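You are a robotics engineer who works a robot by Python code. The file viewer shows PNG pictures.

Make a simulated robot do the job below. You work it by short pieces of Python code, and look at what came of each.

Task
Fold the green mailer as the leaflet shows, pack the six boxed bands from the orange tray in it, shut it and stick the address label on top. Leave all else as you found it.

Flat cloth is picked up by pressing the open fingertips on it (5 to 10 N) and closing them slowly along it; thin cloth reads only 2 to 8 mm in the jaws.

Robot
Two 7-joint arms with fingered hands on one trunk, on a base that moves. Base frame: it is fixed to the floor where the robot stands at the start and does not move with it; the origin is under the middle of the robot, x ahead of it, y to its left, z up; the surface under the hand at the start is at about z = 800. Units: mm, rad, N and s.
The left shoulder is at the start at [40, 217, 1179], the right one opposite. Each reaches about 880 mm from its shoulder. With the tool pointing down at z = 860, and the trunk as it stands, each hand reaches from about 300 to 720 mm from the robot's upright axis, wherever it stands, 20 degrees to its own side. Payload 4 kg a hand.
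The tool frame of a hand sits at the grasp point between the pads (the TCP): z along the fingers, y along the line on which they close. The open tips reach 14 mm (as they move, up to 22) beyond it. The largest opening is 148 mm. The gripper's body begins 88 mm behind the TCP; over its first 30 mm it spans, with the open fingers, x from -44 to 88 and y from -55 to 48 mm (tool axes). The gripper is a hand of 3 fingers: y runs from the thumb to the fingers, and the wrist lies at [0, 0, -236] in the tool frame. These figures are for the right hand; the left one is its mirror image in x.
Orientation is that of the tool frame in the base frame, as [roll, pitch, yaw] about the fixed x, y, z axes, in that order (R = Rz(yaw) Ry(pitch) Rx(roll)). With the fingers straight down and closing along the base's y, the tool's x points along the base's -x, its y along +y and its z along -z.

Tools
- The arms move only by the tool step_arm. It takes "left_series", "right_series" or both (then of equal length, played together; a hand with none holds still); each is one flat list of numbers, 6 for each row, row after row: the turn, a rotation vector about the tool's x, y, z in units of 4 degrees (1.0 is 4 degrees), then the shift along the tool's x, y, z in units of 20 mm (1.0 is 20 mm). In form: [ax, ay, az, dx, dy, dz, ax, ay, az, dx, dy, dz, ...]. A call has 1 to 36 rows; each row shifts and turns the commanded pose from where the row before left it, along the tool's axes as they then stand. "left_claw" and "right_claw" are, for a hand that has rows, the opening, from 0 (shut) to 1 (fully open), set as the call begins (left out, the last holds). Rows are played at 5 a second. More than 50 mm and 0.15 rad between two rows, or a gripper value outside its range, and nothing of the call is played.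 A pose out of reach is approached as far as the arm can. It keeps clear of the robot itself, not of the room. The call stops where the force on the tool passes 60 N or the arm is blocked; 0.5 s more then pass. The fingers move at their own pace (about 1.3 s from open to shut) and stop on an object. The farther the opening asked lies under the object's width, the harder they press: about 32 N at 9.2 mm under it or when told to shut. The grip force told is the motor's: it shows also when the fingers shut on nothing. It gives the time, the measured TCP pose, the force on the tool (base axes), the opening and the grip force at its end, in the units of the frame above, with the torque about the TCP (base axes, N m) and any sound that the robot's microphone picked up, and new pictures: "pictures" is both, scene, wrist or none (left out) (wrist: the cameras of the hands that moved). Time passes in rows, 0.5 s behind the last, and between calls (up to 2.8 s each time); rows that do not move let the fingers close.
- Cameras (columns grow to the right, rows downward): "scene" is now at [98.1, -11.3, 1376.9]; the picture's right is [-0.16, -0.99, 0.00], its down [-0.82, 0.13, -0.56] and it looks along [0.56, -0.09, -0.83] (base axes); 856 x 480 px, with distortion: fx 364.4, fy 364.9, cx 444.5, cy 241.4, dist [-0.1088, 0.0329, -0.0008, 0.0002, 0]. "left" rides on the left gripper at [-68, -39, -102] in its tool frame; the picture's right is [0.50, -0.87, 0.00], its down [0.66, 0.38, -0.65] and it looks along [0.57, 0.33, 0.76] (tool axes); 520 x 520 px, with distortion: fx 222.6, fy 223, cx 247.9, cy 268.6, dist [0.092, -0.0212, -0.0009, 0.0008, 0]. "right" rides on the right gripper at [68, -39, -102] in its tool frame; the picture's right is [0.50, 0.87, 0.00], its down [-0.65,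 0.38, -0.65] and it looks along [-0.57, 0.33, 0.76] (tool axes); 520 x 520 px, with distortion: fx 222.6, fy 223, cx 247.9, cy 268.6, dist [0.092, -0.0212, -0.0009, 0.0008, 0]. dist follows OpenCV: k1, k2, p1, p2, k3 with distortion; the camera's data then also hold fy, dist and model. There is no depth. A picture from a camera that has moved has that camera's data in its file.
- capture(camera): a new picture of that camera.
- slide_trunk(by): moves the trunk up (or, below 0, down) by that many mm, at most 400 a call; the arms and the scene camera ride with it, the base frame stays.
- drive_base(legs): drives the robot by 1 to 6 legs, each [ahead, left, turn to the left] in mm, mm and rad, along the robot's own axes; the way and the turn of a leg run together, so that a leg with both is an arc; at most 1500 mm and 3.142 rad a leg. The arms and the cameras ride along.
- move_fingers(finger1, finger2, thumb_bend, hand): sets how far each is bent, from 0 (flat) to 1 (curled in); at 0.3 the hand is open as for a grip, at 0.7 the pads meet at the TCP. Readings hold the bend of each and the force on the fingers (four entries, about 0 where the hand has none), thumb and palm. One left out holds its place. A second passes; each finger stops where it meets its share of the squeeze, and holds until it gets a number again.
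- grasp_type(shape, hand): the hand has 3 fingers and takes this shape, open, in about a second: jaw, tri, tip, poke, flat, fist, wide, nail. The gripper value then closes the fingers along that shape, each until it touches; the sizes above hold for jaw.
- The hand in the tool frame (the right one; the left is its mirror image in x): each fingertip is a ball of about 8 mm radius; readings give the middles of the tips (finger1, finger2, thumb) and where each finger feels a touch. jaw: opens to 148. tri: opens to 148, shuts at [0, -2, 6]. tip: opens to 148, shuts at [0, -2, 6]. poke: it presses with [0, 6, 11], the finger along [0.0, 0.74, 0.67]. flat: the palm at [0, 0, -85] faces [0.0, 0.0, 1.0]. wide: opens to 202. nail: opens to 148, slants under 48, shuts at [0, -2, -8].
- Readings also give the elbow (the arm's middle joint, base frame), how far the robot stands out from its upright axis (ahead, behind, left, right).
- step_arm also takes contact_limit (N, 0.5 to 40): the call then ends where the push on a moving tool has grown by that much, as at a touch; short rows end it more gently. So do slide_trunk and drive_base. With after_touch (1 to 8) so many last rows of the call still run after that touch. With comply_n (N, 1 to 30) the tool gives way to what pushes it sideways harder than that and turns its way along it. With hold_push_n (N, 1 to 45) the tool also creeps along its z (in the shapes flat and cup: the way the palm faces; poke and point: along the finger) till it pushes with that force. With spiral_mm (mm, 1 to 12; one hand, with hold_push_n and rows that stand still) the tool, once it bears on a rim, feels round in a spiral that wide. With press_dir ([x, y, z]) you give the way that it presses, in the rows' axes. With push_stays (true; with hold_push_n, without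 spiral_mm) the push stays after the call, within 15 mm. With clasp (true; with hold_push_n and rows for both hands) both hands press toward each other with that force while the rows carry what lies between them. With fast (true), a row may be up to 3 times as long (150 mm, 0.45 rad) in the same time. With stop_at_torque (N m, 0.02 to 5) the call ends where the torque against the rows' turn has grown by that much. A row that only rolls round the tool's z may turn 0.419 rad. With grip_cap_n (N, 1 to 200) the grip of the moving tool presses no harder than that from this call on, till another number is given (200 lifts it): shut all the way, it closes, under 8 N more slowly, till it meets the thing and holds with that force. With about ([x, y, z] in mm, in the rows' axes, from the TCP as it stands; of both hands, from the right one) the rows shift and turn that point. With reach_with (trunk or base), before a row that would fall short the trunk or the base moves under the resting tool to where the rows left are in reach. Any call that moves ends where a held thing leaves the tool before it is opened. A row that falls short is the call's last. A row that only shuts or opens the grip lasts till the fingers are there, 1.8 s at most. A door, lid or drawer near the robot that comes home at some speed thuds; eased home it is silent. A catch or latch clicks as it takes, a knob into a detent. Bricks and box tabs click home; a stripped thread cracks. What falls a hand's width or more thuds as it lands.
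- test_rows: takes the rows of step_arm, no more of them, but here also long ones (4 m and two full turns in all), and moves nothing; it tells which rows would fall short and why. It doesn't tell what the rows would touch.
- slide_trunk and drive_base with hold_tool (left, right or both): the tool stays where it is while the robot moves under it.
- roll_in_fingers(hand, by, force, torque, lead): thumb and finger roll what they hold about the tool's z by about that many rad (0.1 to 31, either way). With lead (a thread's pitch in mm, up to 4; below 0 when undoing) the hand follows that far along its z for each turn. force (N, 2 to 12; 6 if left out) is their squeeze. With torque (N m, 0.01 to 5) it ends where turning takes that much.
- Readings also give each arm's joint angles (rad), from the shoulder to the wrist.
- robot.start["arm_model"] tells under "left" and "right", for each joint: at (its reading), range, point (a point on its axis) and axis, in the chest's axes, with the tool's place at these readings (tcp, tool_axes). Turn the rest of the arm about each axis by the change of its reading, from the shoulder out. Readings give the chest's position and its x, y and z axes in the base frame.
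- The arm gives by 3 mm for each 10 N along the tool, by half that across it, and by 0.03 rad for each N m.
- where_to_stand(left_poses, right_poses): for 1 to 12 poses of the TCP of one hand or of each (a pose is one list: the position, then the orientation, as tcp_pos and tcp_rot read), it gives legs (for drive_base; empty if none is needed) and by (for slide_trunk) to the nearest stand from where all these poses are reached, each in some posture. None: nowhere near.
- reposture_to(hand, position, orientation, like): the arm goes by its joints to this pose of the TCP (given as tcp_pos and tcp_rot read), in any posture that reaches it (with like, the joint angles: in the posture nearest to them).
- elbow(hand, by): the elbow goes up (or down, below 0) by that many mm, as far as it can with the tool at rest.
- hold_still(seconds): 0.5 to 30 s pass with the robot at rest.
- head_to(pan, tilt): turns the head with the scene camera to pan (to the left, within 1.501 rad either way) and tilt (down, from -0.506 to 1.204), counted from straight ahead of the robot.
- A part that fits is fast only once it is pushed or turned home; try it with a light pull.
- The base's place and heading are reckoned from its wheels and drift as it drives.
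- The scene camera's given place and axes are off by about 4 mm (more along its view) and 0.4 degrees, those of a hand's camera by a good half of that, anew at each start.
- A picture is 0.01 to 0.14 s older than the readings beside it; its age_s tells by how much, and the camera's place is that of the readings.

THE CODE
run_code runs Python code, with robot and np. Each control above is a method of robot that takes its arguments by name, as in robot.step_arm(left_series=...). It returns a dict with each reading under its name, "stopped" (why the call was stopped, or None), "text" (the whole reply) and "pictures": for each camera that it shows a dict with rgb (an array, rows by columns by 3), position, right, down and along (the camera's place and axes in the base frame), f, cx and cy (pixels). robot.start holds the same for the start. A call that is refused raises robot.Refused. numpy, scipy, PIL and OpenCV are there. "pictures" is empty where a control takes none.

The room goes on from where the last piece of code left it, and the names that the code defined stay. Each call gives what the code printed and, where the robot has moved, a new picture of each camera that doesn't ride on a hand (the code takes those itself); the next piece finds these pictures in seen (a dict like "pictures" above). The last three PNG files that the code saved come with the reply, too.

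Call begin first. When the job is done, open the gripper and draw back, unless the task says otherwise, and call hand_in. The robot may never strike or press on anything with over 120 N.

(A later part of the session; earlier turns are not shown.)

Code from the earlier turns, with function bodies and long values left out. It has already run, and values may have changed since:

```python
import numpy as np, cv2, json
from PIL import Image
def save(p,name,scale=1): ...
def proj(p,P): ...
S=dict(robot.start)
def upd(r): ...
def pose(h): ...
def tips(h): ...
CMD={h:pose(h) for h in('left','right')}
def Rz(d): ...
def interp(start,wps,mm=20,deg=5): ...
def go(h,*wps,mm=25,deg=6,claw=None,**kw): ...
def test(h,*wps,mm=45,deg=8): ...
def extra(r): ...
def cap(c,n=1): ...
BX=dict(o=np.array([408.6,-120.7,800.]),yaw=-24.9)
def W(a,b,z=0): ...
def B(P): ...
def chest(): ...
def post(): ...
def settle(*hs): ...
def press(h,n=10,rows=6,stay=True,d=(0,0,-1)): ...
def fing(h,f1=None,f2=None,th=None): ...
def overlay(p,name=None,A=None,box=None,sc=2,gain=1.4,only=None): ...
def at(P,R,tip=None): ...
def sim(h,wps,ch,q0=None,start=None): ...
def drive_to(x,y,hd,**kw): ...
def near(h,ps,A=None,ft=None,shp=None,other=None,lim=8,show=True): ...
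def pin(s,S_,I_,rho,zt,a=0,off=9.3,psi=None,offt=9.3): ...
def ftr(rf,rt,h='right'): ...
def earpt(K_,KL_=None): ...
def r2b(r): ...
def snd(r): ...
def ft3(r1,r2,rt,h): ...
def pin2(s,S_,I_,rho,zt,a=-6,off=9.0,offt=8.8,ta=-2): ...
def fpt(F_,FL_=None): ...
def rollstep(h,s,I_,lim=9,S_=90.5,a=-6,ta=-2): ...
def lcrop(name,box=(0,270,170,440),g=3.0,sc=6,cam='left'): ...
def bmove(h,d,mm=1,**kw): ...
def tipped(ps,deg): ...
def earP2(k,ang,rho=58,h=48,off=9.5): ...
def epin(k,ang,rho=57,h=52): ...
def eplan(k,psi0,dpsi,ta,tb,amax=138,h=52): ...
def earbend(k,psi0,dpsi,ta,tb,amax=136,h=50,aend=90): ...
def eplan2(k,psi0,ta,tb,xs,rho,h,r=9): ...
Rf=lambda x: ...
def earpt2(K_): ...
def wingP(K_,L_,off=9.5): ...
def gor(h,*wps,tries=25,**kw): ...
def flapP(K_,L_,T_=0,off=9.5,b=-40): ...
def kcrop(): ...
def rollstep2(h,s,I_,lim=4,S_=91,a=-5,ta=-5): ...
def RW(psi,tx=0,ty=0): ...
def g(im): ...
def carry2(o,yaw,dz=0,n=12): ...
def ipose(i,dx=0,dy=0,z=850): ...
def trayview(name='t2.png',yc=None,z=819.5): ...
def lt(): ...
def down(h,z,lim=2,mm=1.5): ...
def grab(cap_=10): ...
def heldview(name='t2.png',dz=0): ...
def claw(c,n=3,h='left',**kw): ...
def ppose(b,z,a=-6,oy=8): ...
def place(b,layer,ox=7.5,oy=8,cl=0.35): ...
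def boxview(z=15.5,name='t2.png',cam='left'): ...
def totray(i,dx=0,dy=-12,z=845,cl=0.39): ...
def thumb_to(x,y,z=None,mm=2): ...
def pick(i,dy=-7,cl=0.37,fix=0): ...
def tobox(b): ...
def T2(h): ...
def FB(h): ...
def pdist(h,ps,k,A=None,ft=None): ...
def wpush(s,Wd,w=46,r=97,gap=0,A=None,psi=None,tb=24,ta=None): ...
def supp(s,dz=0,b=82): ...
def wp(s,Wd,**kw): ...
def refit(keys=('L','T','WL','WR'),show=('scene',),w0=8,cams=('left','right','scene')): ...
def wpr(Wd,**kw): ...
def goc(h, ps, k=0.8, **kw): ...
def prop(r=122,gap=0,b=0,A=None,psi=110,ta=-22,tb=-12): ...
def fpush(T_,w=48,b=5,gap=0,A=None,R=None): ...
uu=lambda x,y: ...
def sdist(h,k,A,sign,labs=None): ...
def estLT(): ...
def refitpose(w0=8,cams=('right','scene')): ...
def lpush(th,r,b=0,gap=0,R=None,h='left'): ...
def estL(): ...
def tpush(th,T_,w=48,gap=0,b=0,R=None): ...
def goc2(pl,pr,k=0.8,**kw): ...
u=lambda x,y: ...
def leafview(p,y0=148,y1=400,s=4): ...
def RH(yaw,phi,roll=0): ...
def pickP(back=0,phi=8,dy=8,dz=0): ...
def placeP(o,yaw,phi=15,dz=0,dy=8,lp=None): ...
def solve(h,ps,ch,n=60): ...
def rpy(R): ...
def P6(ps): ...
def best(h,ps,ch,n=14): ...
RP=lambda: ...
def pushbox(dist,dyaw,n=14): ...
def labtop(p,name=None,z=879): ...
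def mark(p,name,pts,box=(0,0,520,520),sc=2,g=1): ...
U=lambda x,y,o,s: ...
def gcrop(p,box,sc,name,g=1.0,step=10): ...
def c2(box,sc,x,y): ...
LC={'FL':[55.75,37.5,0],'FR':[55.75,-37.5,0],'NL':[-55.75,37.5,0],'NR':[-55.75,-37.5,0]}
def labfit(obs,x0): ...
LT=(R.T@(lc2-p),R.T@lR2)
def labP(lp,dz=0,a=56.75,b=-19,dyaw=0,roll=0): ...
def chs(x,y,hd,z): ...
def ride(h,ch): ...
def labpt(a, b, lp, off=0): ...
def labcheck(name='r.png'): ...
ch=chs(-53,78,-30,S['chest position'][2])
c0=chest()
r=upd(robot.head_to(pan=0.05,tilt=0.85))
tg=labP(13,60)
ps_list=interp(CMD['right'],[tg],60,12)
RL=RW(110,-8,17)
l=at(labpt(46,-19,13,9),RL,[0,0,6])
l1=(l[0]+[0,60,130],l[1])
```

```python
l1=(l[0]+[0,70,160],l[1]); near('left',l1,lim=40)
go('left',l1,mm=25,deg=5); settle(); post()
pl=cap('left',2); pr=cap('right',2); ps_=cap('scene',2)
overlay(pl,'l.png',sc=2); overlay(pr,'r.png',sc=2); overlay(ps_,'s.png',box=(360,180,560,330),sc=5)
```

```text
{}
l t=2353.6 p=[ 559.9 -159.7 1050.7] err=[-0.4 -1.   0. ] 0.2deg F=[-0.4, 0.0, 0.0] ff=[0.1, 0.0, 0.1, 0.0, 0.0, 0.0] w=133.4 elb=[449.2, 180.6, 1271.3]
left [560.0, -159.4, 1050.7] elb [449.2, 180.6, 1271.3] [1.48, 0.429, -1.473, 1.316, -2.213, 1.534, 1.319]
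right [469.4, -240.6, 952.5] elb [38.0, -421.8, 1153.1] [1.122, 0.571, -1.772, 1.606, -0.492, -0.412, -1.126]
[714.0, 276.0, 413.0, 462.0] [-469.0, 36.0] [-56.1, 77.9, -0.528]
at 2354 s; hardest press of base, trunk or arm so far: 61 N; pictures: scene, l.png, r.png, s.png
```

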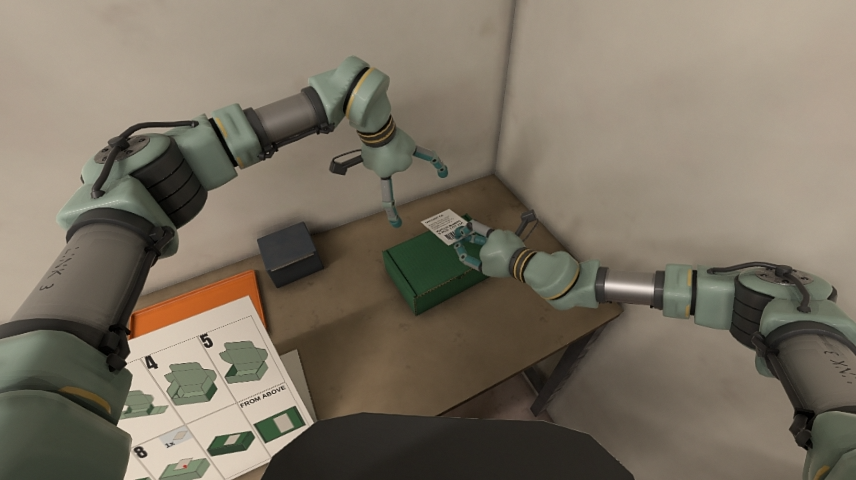

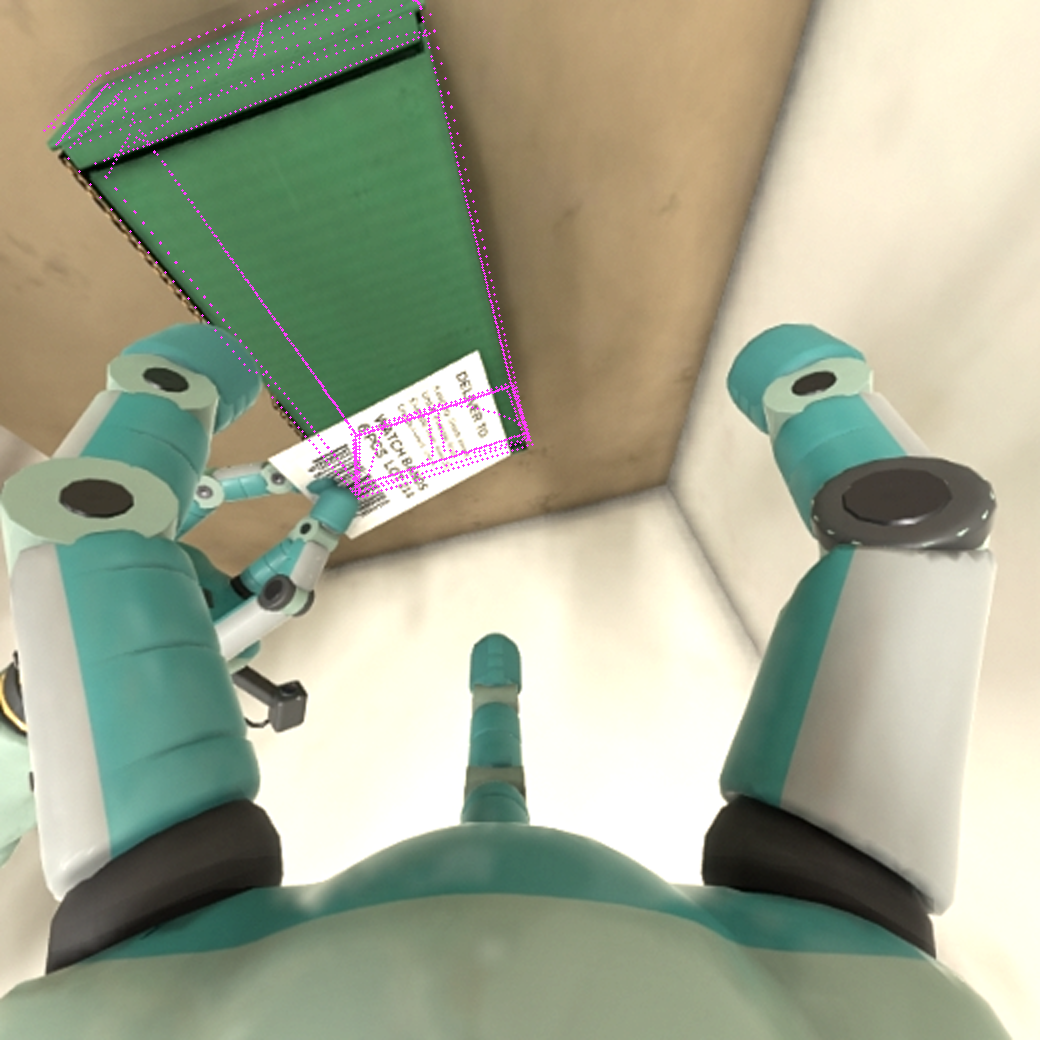

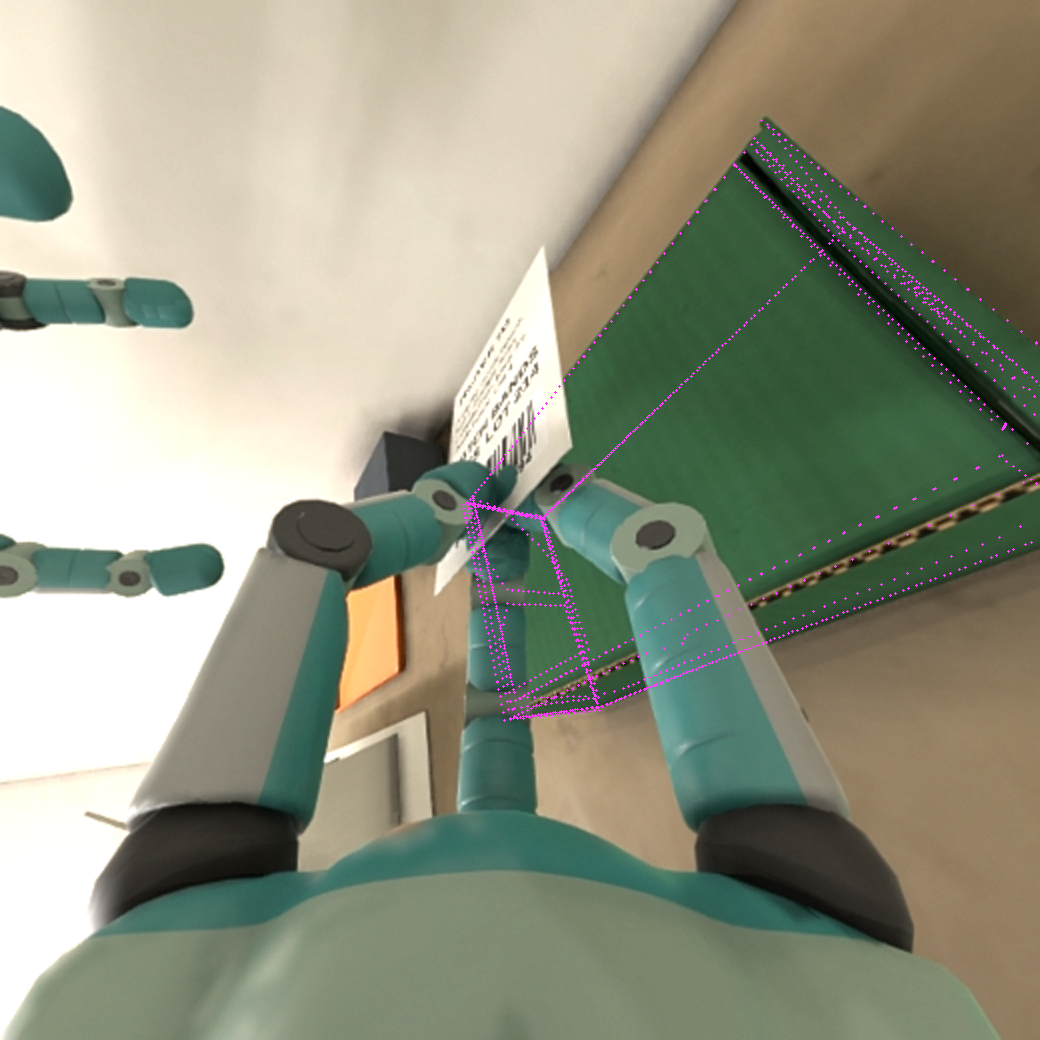

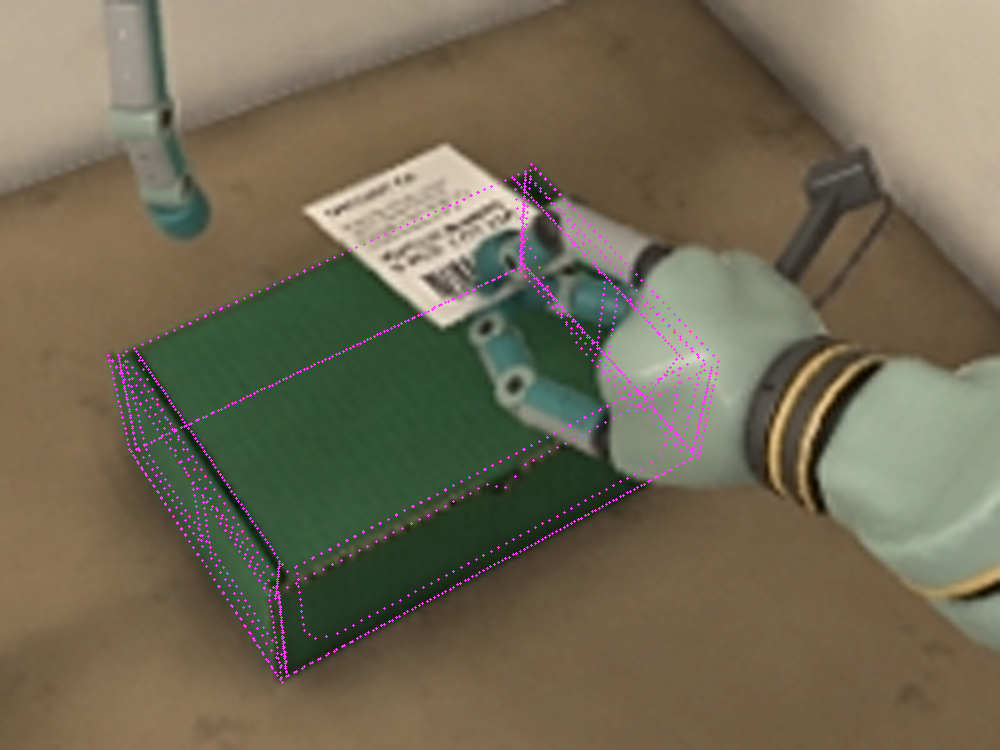

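```python
def lidview(p,z=874,s=3,g=1.4,name=None,lab=True):
    As=np.arange(95,-95,-1/s); Bs=np.arange(135,-135,-1/s); Y,X=np.meshgrid(Bs,As)
    Q=BX['o']+np.c_[X.ravel(),Y.ravel(),np.full(X.size,z-800.)]@Rz(BX['yaw']).T; uv=proj(p,Q).astype(np.float32)
    im=cv2.remap(np.clip(p['rgb']*g,0,255).astype(np.uint8),uv[:,0].reshape(X.shape),uv[:,1].reshape(X.shape),cv2.INTER_CUBIC)
    px=lambda a,b:(int((135-b)*s),int((95-a)*s))
    for x in range(-80,90,20): cv2.putText(im,str(x),px(x,135),0,.4,(255,255,0),1)
    for y in range(-120,121,20): cv2.putText(im,str(y),px(91,y+3),0,.4,(255,255,0),1)
    for a in(73.5,-74.5):
        for b in np.arange(-115.5,116,5.5): cv2.circle(im,px(a,b),1,(255,0,255),-1)
    for b in(115.5,-115.5,104.5,-104.5):
        for a in np.arange(-74.5,74,5): cv2.circle(im,px(a,b),1,(255,0,255),-1)
    if lab:
        for a in(56.75,-54.75):
            for b in(18.5,-56.5): cv2.drawMarker(im,px(a,b),(255,0,0),cv2.MARKER_CROSS,11,1)
    if name: Image.fromarray(im).save(name)
    return im
lidview(pl,875,name='l.png',g=1.1); lidview(pr,875,name='r.png'); lidview(ps_,875,name='s.png',g=1.7)
```

```text
at 2354 s; hardest press of base, trunk or arm so far: 61 N; pictures: l.png, r.png, s.png
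```

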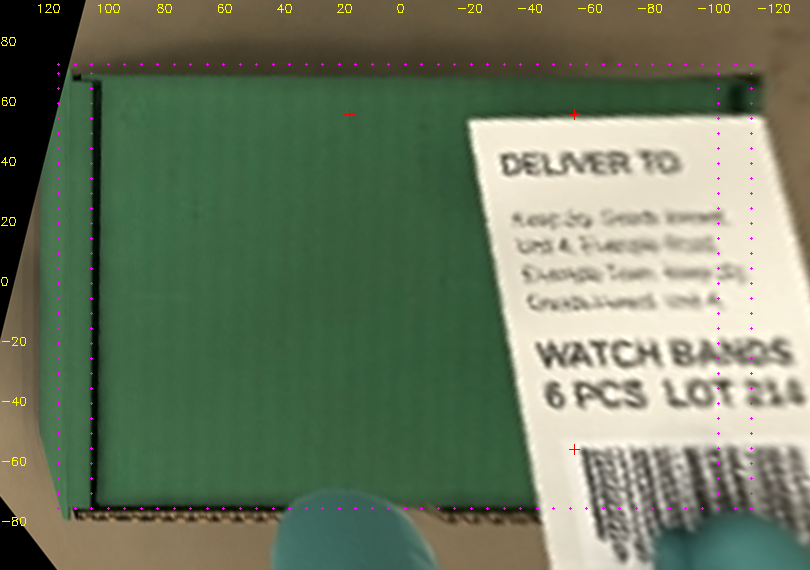

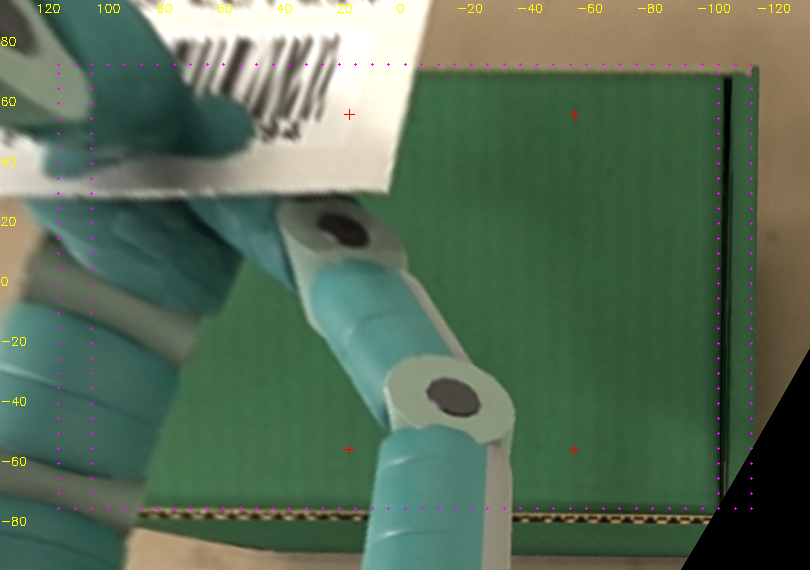

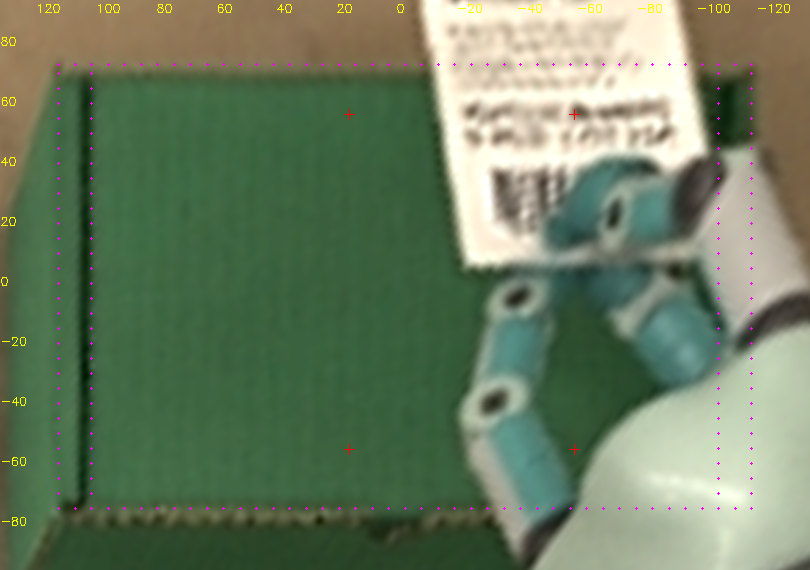

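```python
BX['o']=W(-2.5,-1,0); BX['yaw']-=0.35
go('right',labP(13,25),mm=10,deg=3,quiet=True)
e=pose('right')[0]-CMD['right'][0]; print(e)
t=labP(13,8); go('right',(t[0]-0.8*np.clip(e,-4,4),t[1]),mm=6,deg=3)
r=upd(robot.hold_still(seconds=0.8))
def labnow():
    p,R=pose('right'); c=p+R@LT[0]; Rl=R@LT[1]
    return {k:np.round(B(c+Rl@np.array(v)),1) for k,v in LC.items()}
print(labnow()); near('right',pose('right'),lim=20)
pl=cap('left',2); pr=cap('right',2); ps_=cap('scene',2)
lidview(pl,881,name='l.png',g=1.1); save(pr,'r.png',2); gcrop(ps_,(380,195,520,320),7,'s.png',g=1.4)
```

```text
[0.4662888  3.59369883 2.42240347]
r t=2357.4 p=[ 469.8 -241.2  903. ] err=[1.7 1.2 3. ] 0.1deg F=[0.2, -0.1, 0.8] ff=[0.0, 0.0, 0.0, 0.0, 11.8, 0.0] w=0.0 elb=[22.7, -401.9, 1106.8]
{'FL': array([57.9, 16.9, 82.4]), 'FR': array([ 58. , -58.1,  82.4]), 'NL': array([-50.7,  16.8, 107.5]), 'NR': array([-50.6, -58.2, 107.5])}
{'1p-F': 12, '1m-F': 13, '1p-L': 15, '1m-L': 15, '1p-T': 15, '1m-T': 15, '1T-L': 17, '2d-L': 17, '2T-L': 17, '1d-L': 17, '2m-L': 17, '2m-T': 17, '2m-F': 18}
at 2358 s; hardest press of base, trunk or arm so far: 61 N; pictures: scene, l.png, r.png, s.png
```

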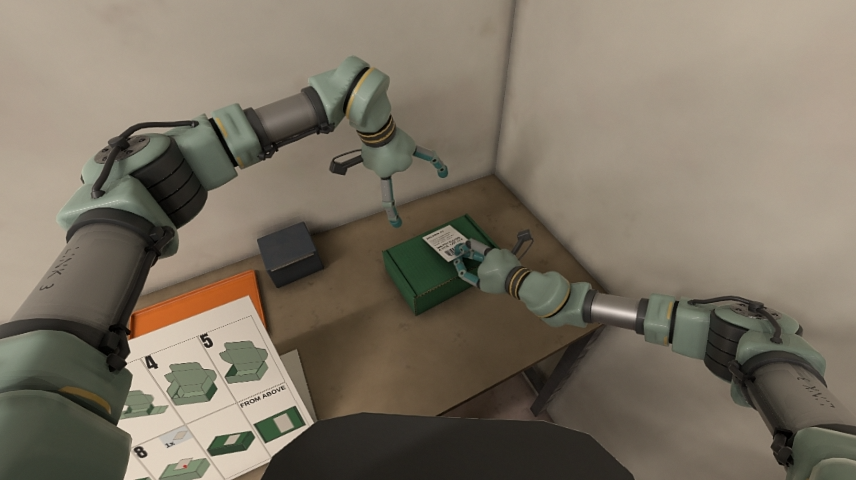

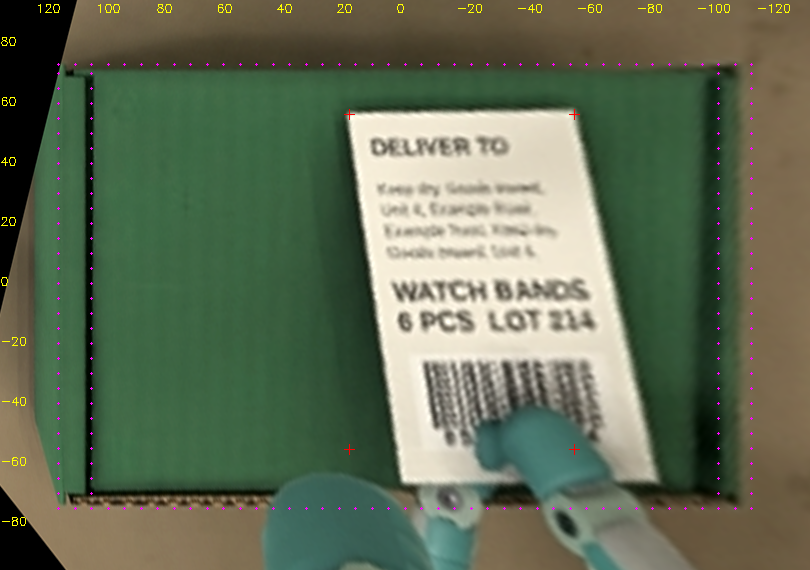

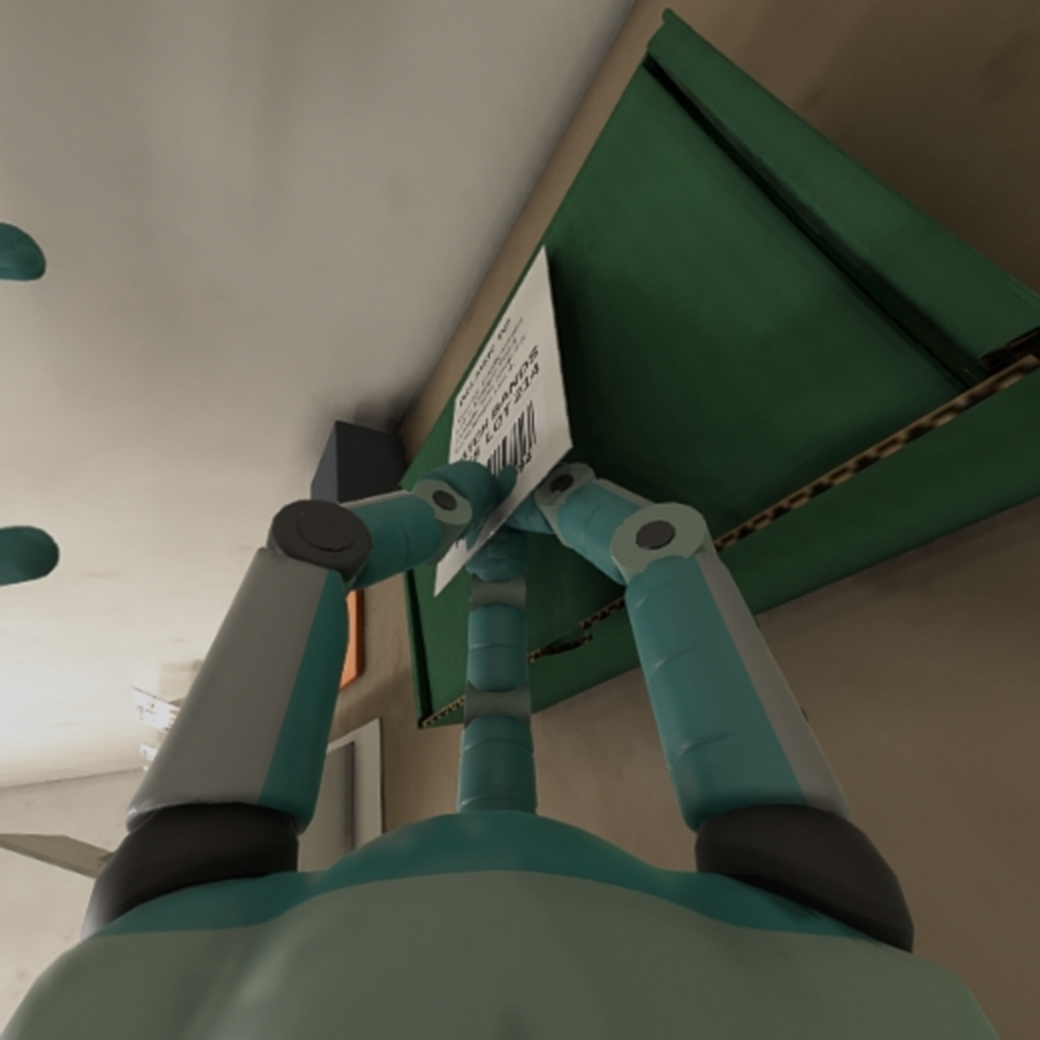

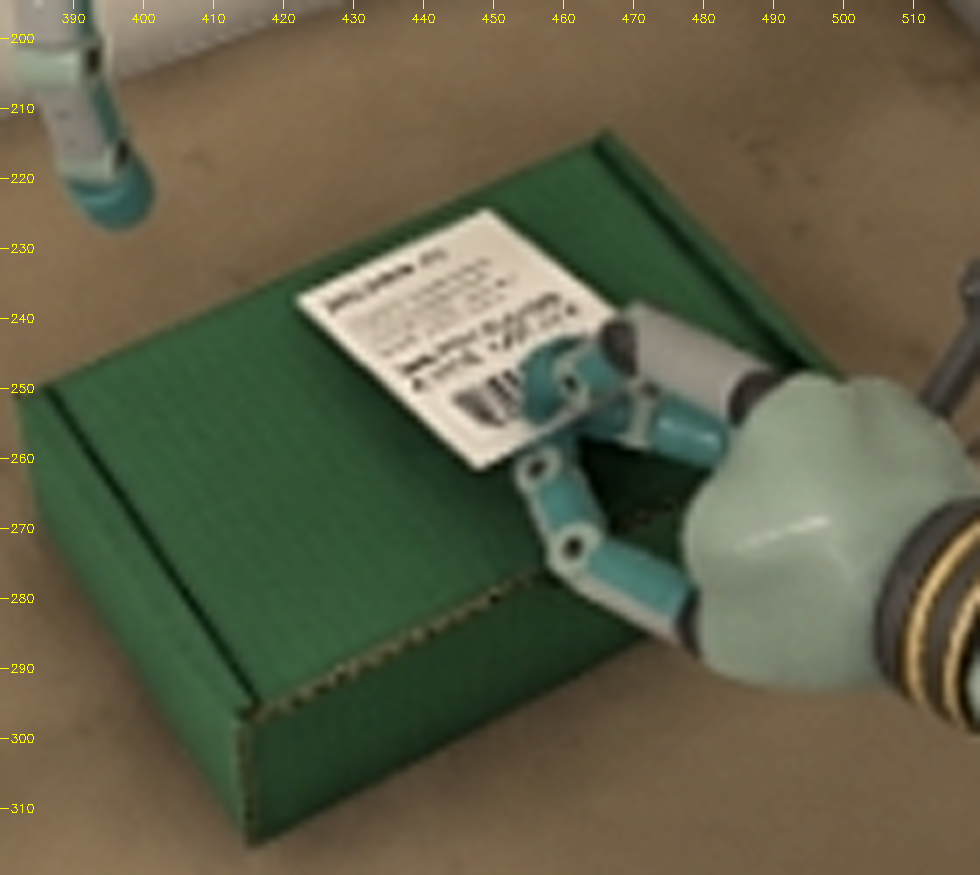

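```python
def labpx(p):
    # far right corner of the label in the right camera: topmost bright point
    im=p['rgb'][100:200,235:300].astype(float); m=(im[...,0]>0.92*im[...,1])&(im.mean(2)>1.0*np.percentile(im.mean(2),80))
    g=im.mean(2); out=[]
    for v in (50,70,90):
        row=g[v]; d=row[:-1]-row[1:]; j=d.argmax(); w=np.clip(d[j-2:j+3],0,None); out.append(round(235+.5+float((np.arange(j-2,j+3)*w).sum()/w.sum()),2))
    return out
print(labpx(pr))
for dz in (5,3,1.5,0,-1.2):
    e=pose('right')[0]-CMD['right'][0]; t=labP(14,dz,a=56.3,b=-18.5)
    go('right',(t[0]-np.clip(e,-4,4),t[1]),mm=2,deg=1,quiet=True)
    r=upd(robot.hold_still(seconds=0.6)); q=cap('right',1); ln=labnow(); px=labpx(q)
    print(dz,ln['FL'],ln['FR'],px,S['right_ft_force'],S['right_finger forces'])
    if px[0]<labpx(pr)[0]-0.7: break
pl=cap('left',2); lidview(pl,874,name='l.png',g=1.1); save(q,'r.png',2)
```

```text
[275.46, 278.14, 280.85]
5 [55.3 20.7 76.5] [ 55.3 -54.3  76.6] [275.36, 278.1, 280.87] [-0.2, -0.1, -0.4] [0.0, 0.1, 0.1, 0.0, 11.8, 0.0]
3 [57.4 19.5 77.9] [ 57.5 -55.5  78. ] [275.32, 278.04, 280.81] [0.5, 0.0, 1.3] [0.0, 0.1, 0.1, 0.0, 11.8, 0.0]
1.5 [56.  19.8 74.9] [ 56.1 -55.2  75. ] [273.97, 277.31, 280.67] [0.3, 0.0, 0.5] [0.0, 0.0, 0.1, 0.0, 12.0, 0.1]
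at 2362 s; hardest press of base, trunk or arm so far: 61 N; pictures: scene, l.png, r.png
```

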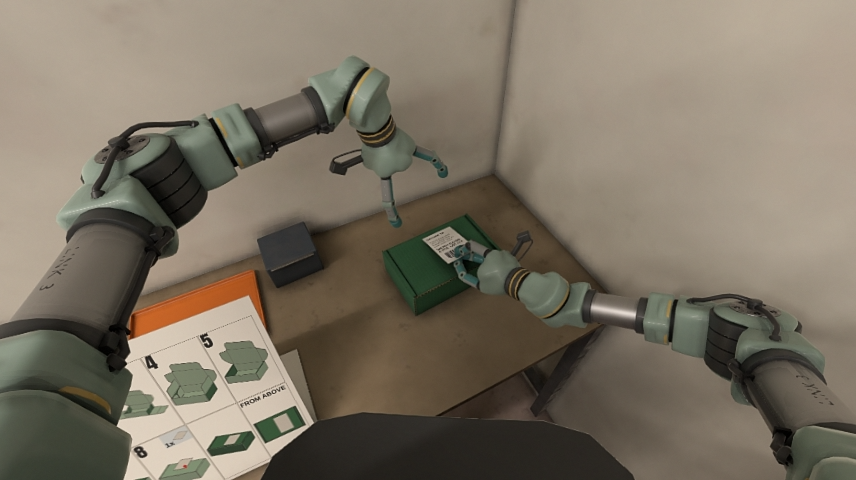

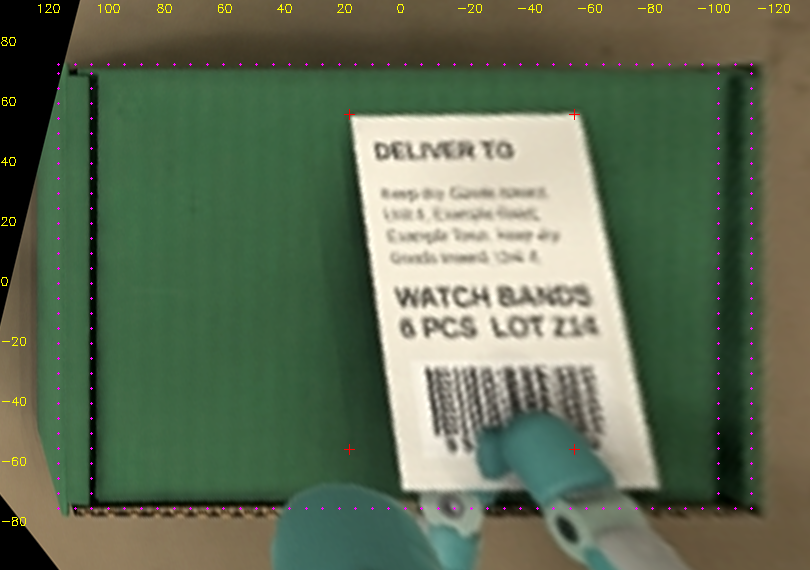

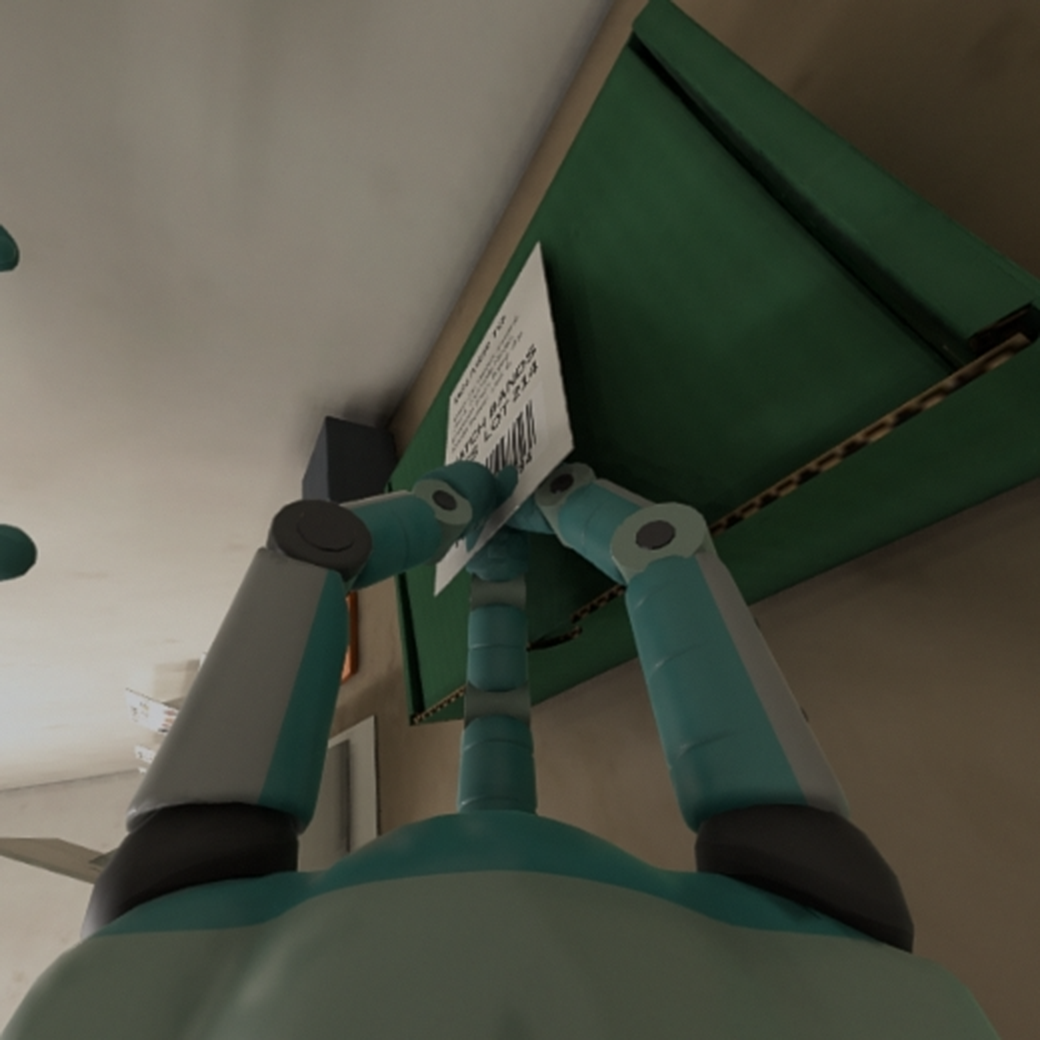

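```python
claw(0,8,'left',grip_cap_n=15)
ftL=np.array(S['left_fingertips']); print(ftL)
def tipP(a,b,gap,R,lp=0,z0=875):
    # left pose whose lowest fingertip (against a plane tilted by lp) stands gap over the point a,b
    n=Rz(BX['yaw'])@np.array([np.sin(np.radians(lp)),0,np.cos(np.radians(lp))]); i=np.argmin((ftL@R.T)@n)
    P=W(a,b); P[2]=z0+(56.5-a)*np.tan(np.radians(lp))
    return at(P+n*8+[0,0,gap],R,ftL[i]),i
RL=RW(110,-6,15)
l,i=tipP(47,-19,0,RL,13); print(i,np.round(B(l[0]+ftL@RL.T),1)); near('left',l,lim=45)
print(sim('left',[tipP(47,-19,60,RL,13)[0],l],chest())); test('left',tipP(47,-19,60,RL,13)[0],l)
go('left',tipP(47,-19,70,RL,13)[0],tipP(47,-19,25,RL,13)[0],mm=15,deg=4)
r=goc('left',tipP(47,-19,10,RL,13)[0],mm=6); r=upd(robot.hold_still(seconds=0.6)); post()
print(np.round(B(tips('left')),1))
pr=cap('right',2); ps_=cap('scene',2); save(pr,'r.png',2); gcrop(ps_,(380,175,520,320),6,'s.png',g=1.4)
```

```text
[[-5.5  3.8  7.1]
 [ 5.6  4.1  6.1]
 [-0.5 -4.8  5.7]]
0 [[ 48.8 -19.   85. ]
 [ 51.3 -29.1  89. ]
 [ 58.2 -20.9  87.8]]
{'1T-L': 4, 'tT-L': 7, '1d-L': 7, '2T-L': 8, 'td-L': 11, 'tT-K': 13, '2d-L': 13, 'td-K': 15, '1m-L': 17, '1T-K': 18, '2T-K': 18, '2d-K': 22, '1d-K': 22, 'tm-L': 23, 'tm-K': 24, '2m-L': 27, '1m-K': 33, '2m-K': 35, '1p-L': 40}
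({'ik': (49, 6), 'q4': (41, 6)}, array([ 1.25371376, -0.03251023, -1.42946617,  0.41276786, -2.11903044,
        1.25343286,  0.95923521]))
TEST 5 every row is in reach
left fingertips at the last pose, as now bent (base frame): [[561.0, -232.0, 886.0], [565.0, -242.0, 889.0], [571.0, -234.0, 888.0]]
l t=2371.7 p=[ 567.  -232.5  919. ] err=[1.  1.1 0.6] 0.3deg F=[-0.8, 0.5, 0.1] ff=[0.0, 0.0, 0.0, 0.0, 0.0, 0.0] w=0.1 elb=[394.0, 62.4, 1204.0]
left [564.8, -233.4, 902.4] elb [386.0, 58.8, 1194.6] [1.269, 0.044, -1.459, 0.595, -2.145, 1.285, 1.065]
right [467.8, -238.7, 897.1] elb [25.3, -399.3, 1106.2] [0.96, 0.525, -1.66, 1.461, -0.686, -0.325, -1.096]
[725.0, 276.0, 277.0, 445.0] [-469.0, 36.0] [-56.1, 77.9, -0.528]
[[ 47.6 -18.7  94. ]
 [ 50.  -28.8  98.1]
 [ 57.  -20.7  96.8]]
at 2373 s; hardest press of base, trunk or arm so far: 61 N; pictures: scene, r.png, s.png
```

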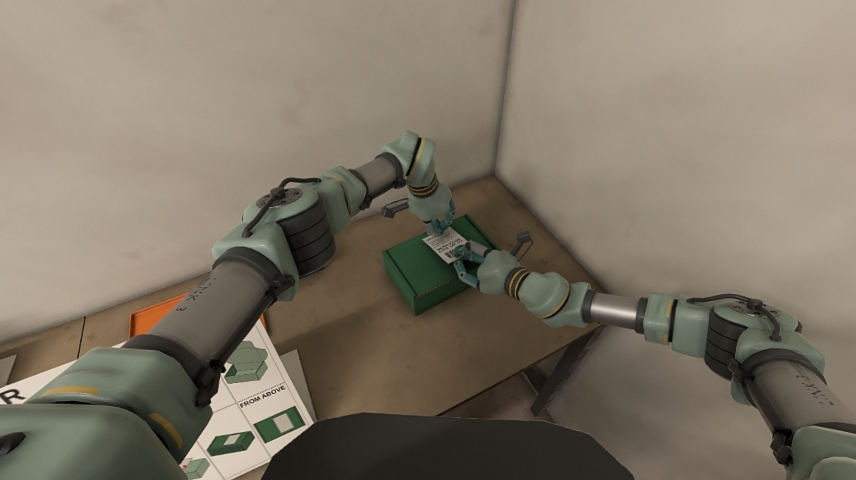

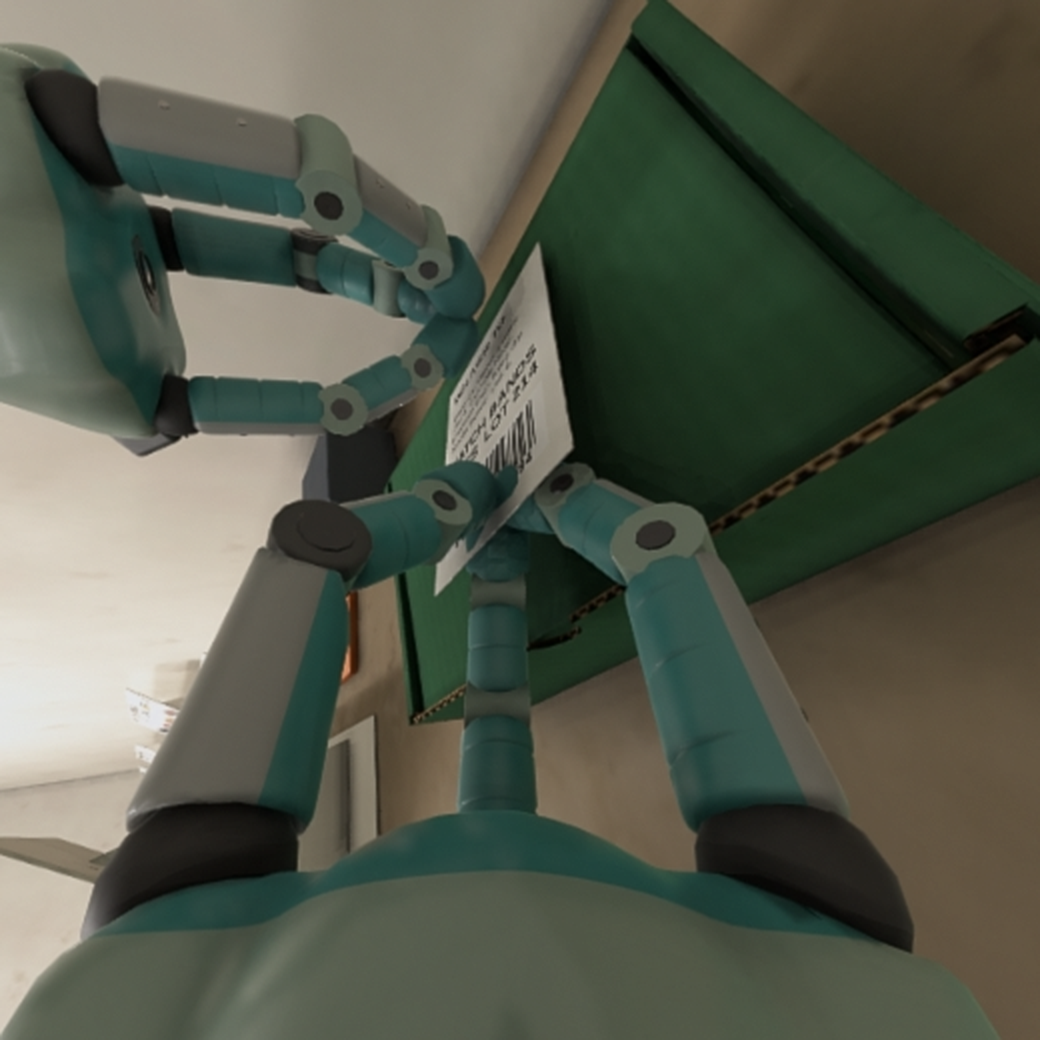

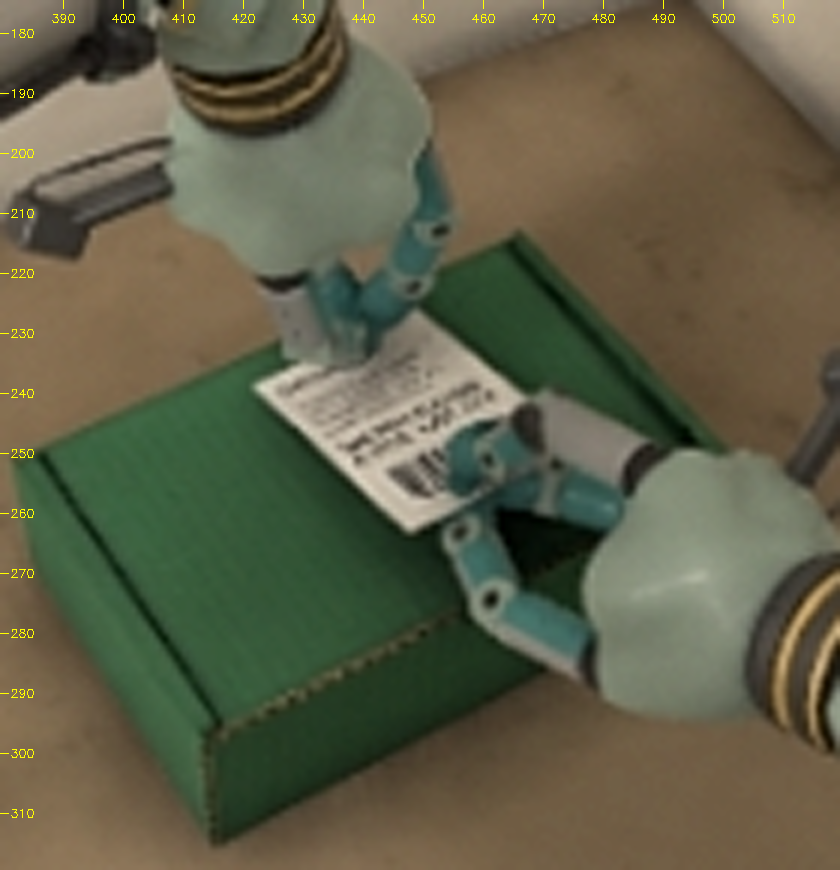

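```python
z0=CMD['left'][0][2]
r=down('left',z0-14,lim=1.8,mm=1.5); print(np.round(B(tips('left')),1),S['left_ft_force'],S['left_finger forces'],snd(r))
r=press('left',3,rows=6,stay=True); print(np.round(B(tips('left')),1),S['left_ft_force'],S['right_ft_force'],S['right_finger forces'],snd(r))
pr=cap('right',2); ps_=cap('scene',2); save(pr,'r.png',2); gcrop(ps_,(380,175,520,320),6,'s.png',g=1.4)
```

```text
>> stopped in row 10 (left hand): the force on the tool changed by as much as was asked; the commanded pose now lies on the row's line, as far along as the tool got
stop: stopped in row 10 (left hand): the force on the tool changed by as much as was asked; the commanded pose now lies on the row's line, as far along as the tool got
[[ 48.  -20.4  83.2]
 [ 50.5 -30.4  87.3]
 [ 57.5 -22.3  86. ]] [0.8, 0.9, 1.2] [0.2, 0.1, 0.0, 0.0, 0.0, 0.0] []
l t=2377.3 p=[ 566.  -235.2  891.9] err=[ 0.6 -0.2  0.3] 0.1deg F=[1.5, 0.9, 4.4] ff=[0.0, 0.1, 0.0, 0.1, 0.1, 0.0] w=0.1 elb=[380.3, 50.5, 1188.5]
[[ 48.6 -20.6  83.5]
 [ 51.1 -30.7  87.6]
 [ 58.1 -22.6  86.3]] [1.5, 0.9, 4.4] [-0.8, -0.1, -0.5] [0.1, 0.1, 0.1, 0.0, 11.7, 0.1] []
at 2377 s; hardest press of base, trunk or arm so far: 61 N; pictures: scene, r.png, s.png
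```

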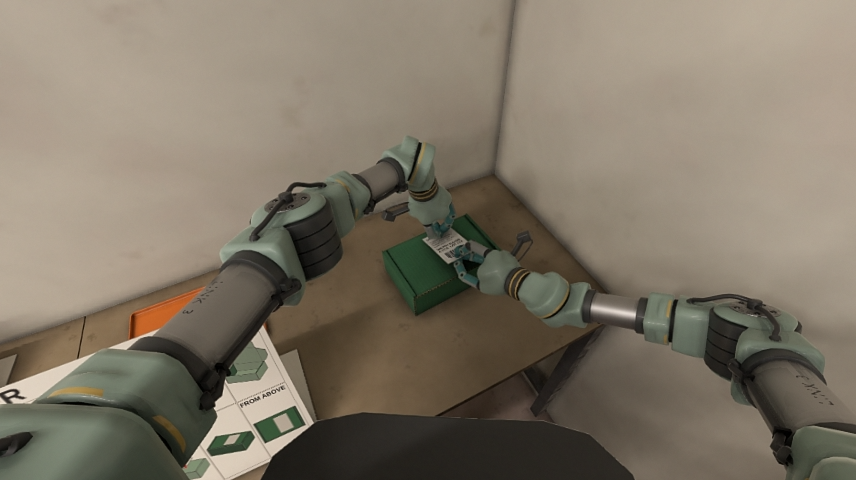

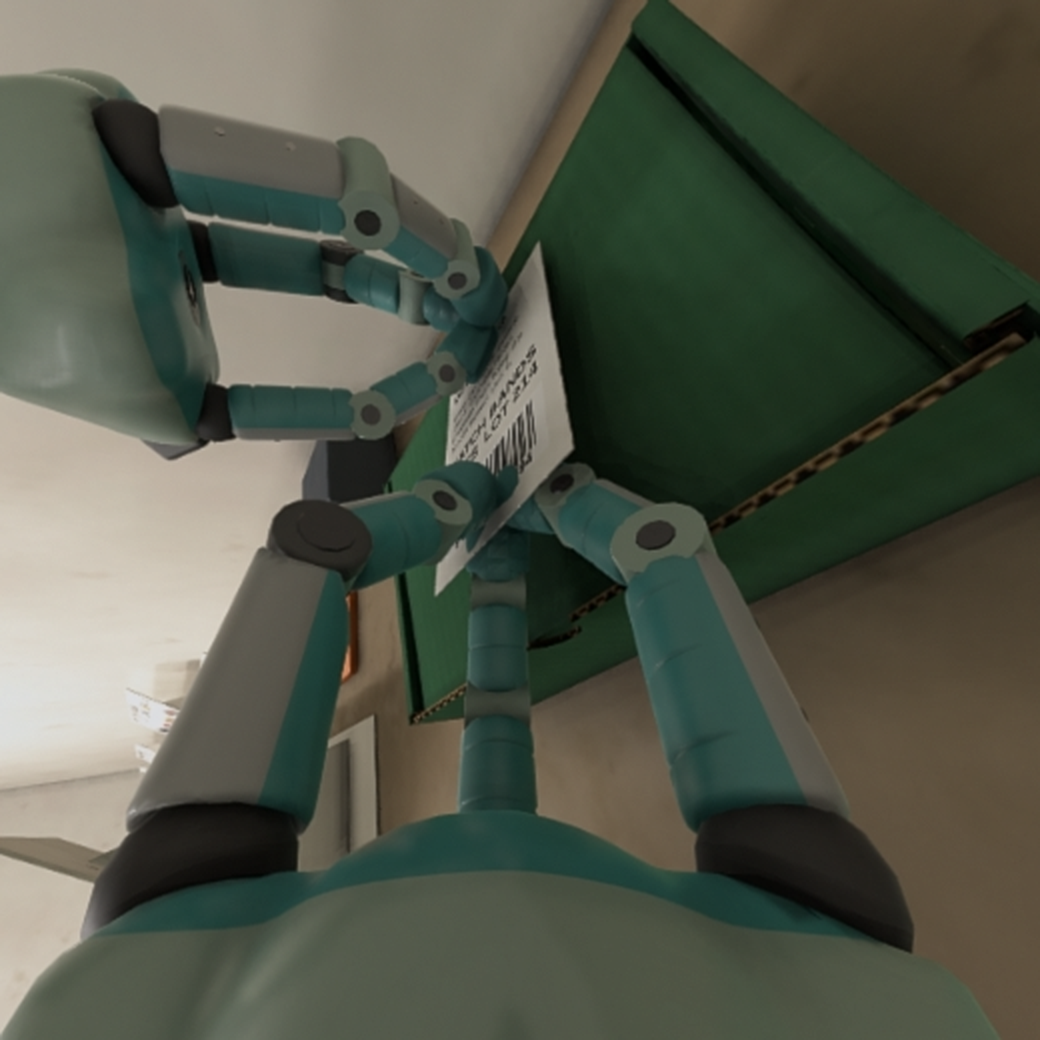

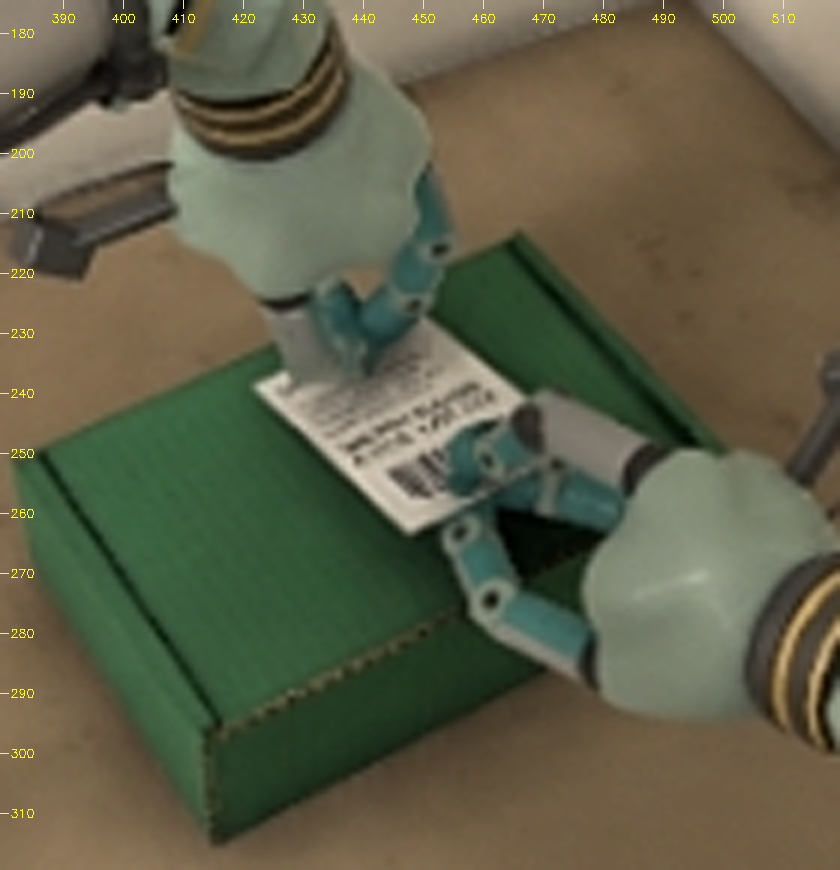

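```python
r=fing('right',th=0.56); print(S['right_finger forces'],S['right_ft_force'],S['left_ft_force'])
near('right',pose('right'),lim=12)
p0=CMD['right'][0].copy(); d=Rz(BX['yaw'])@np.array([-1,0,0.])
r=gor('right',(p0+d*12+[0,0,-0.5],CMD['right'][1]),mm=1.5)
print(S['left_ft_force'],np.round(B(tips('right')),1),snd(r))
pr=cap('right',2); ps_=cap('scene',2); save(pr,'r.png',2); gcrop(ps_,(380,175,520,320),6,'s.png',g=1.4)
```

```text
right [[6.5, -2.8, 2.4], [-3.4, -3.1, 3.7], [0.6, -33.3, 5.9]]
[0.0, 0.0, 0.0, 0.1, 0.0, 0.1] [-0.3, -0.4, -0.2] [0.2, 0.1, 3.2]
{'1p-F': 8, '1m-F': 9, '1m-L': 11, '1m-T': 11}
r t=2381.2 p=[ 456.8 -241.   896.2] err=[2.1 2.3 1.6] 0.2deg F=[0.6, 0.5, -0.9] ff=[0.0, 0.0, 0.0, 0.0, 0.0, 0.1] w=16.5 elb=[14.8, -405.6, 1107.0]
[1.7, -0.8, 3.0] [[-51.9 -26.   97.8]
 [-52.3 -16.   98. ]
 [-39.4 -18.9 125.5]] []
at 2381 s; hardest press of base, trunk or arm so far: 61 N; pictures: scene, r.png, s.png
```

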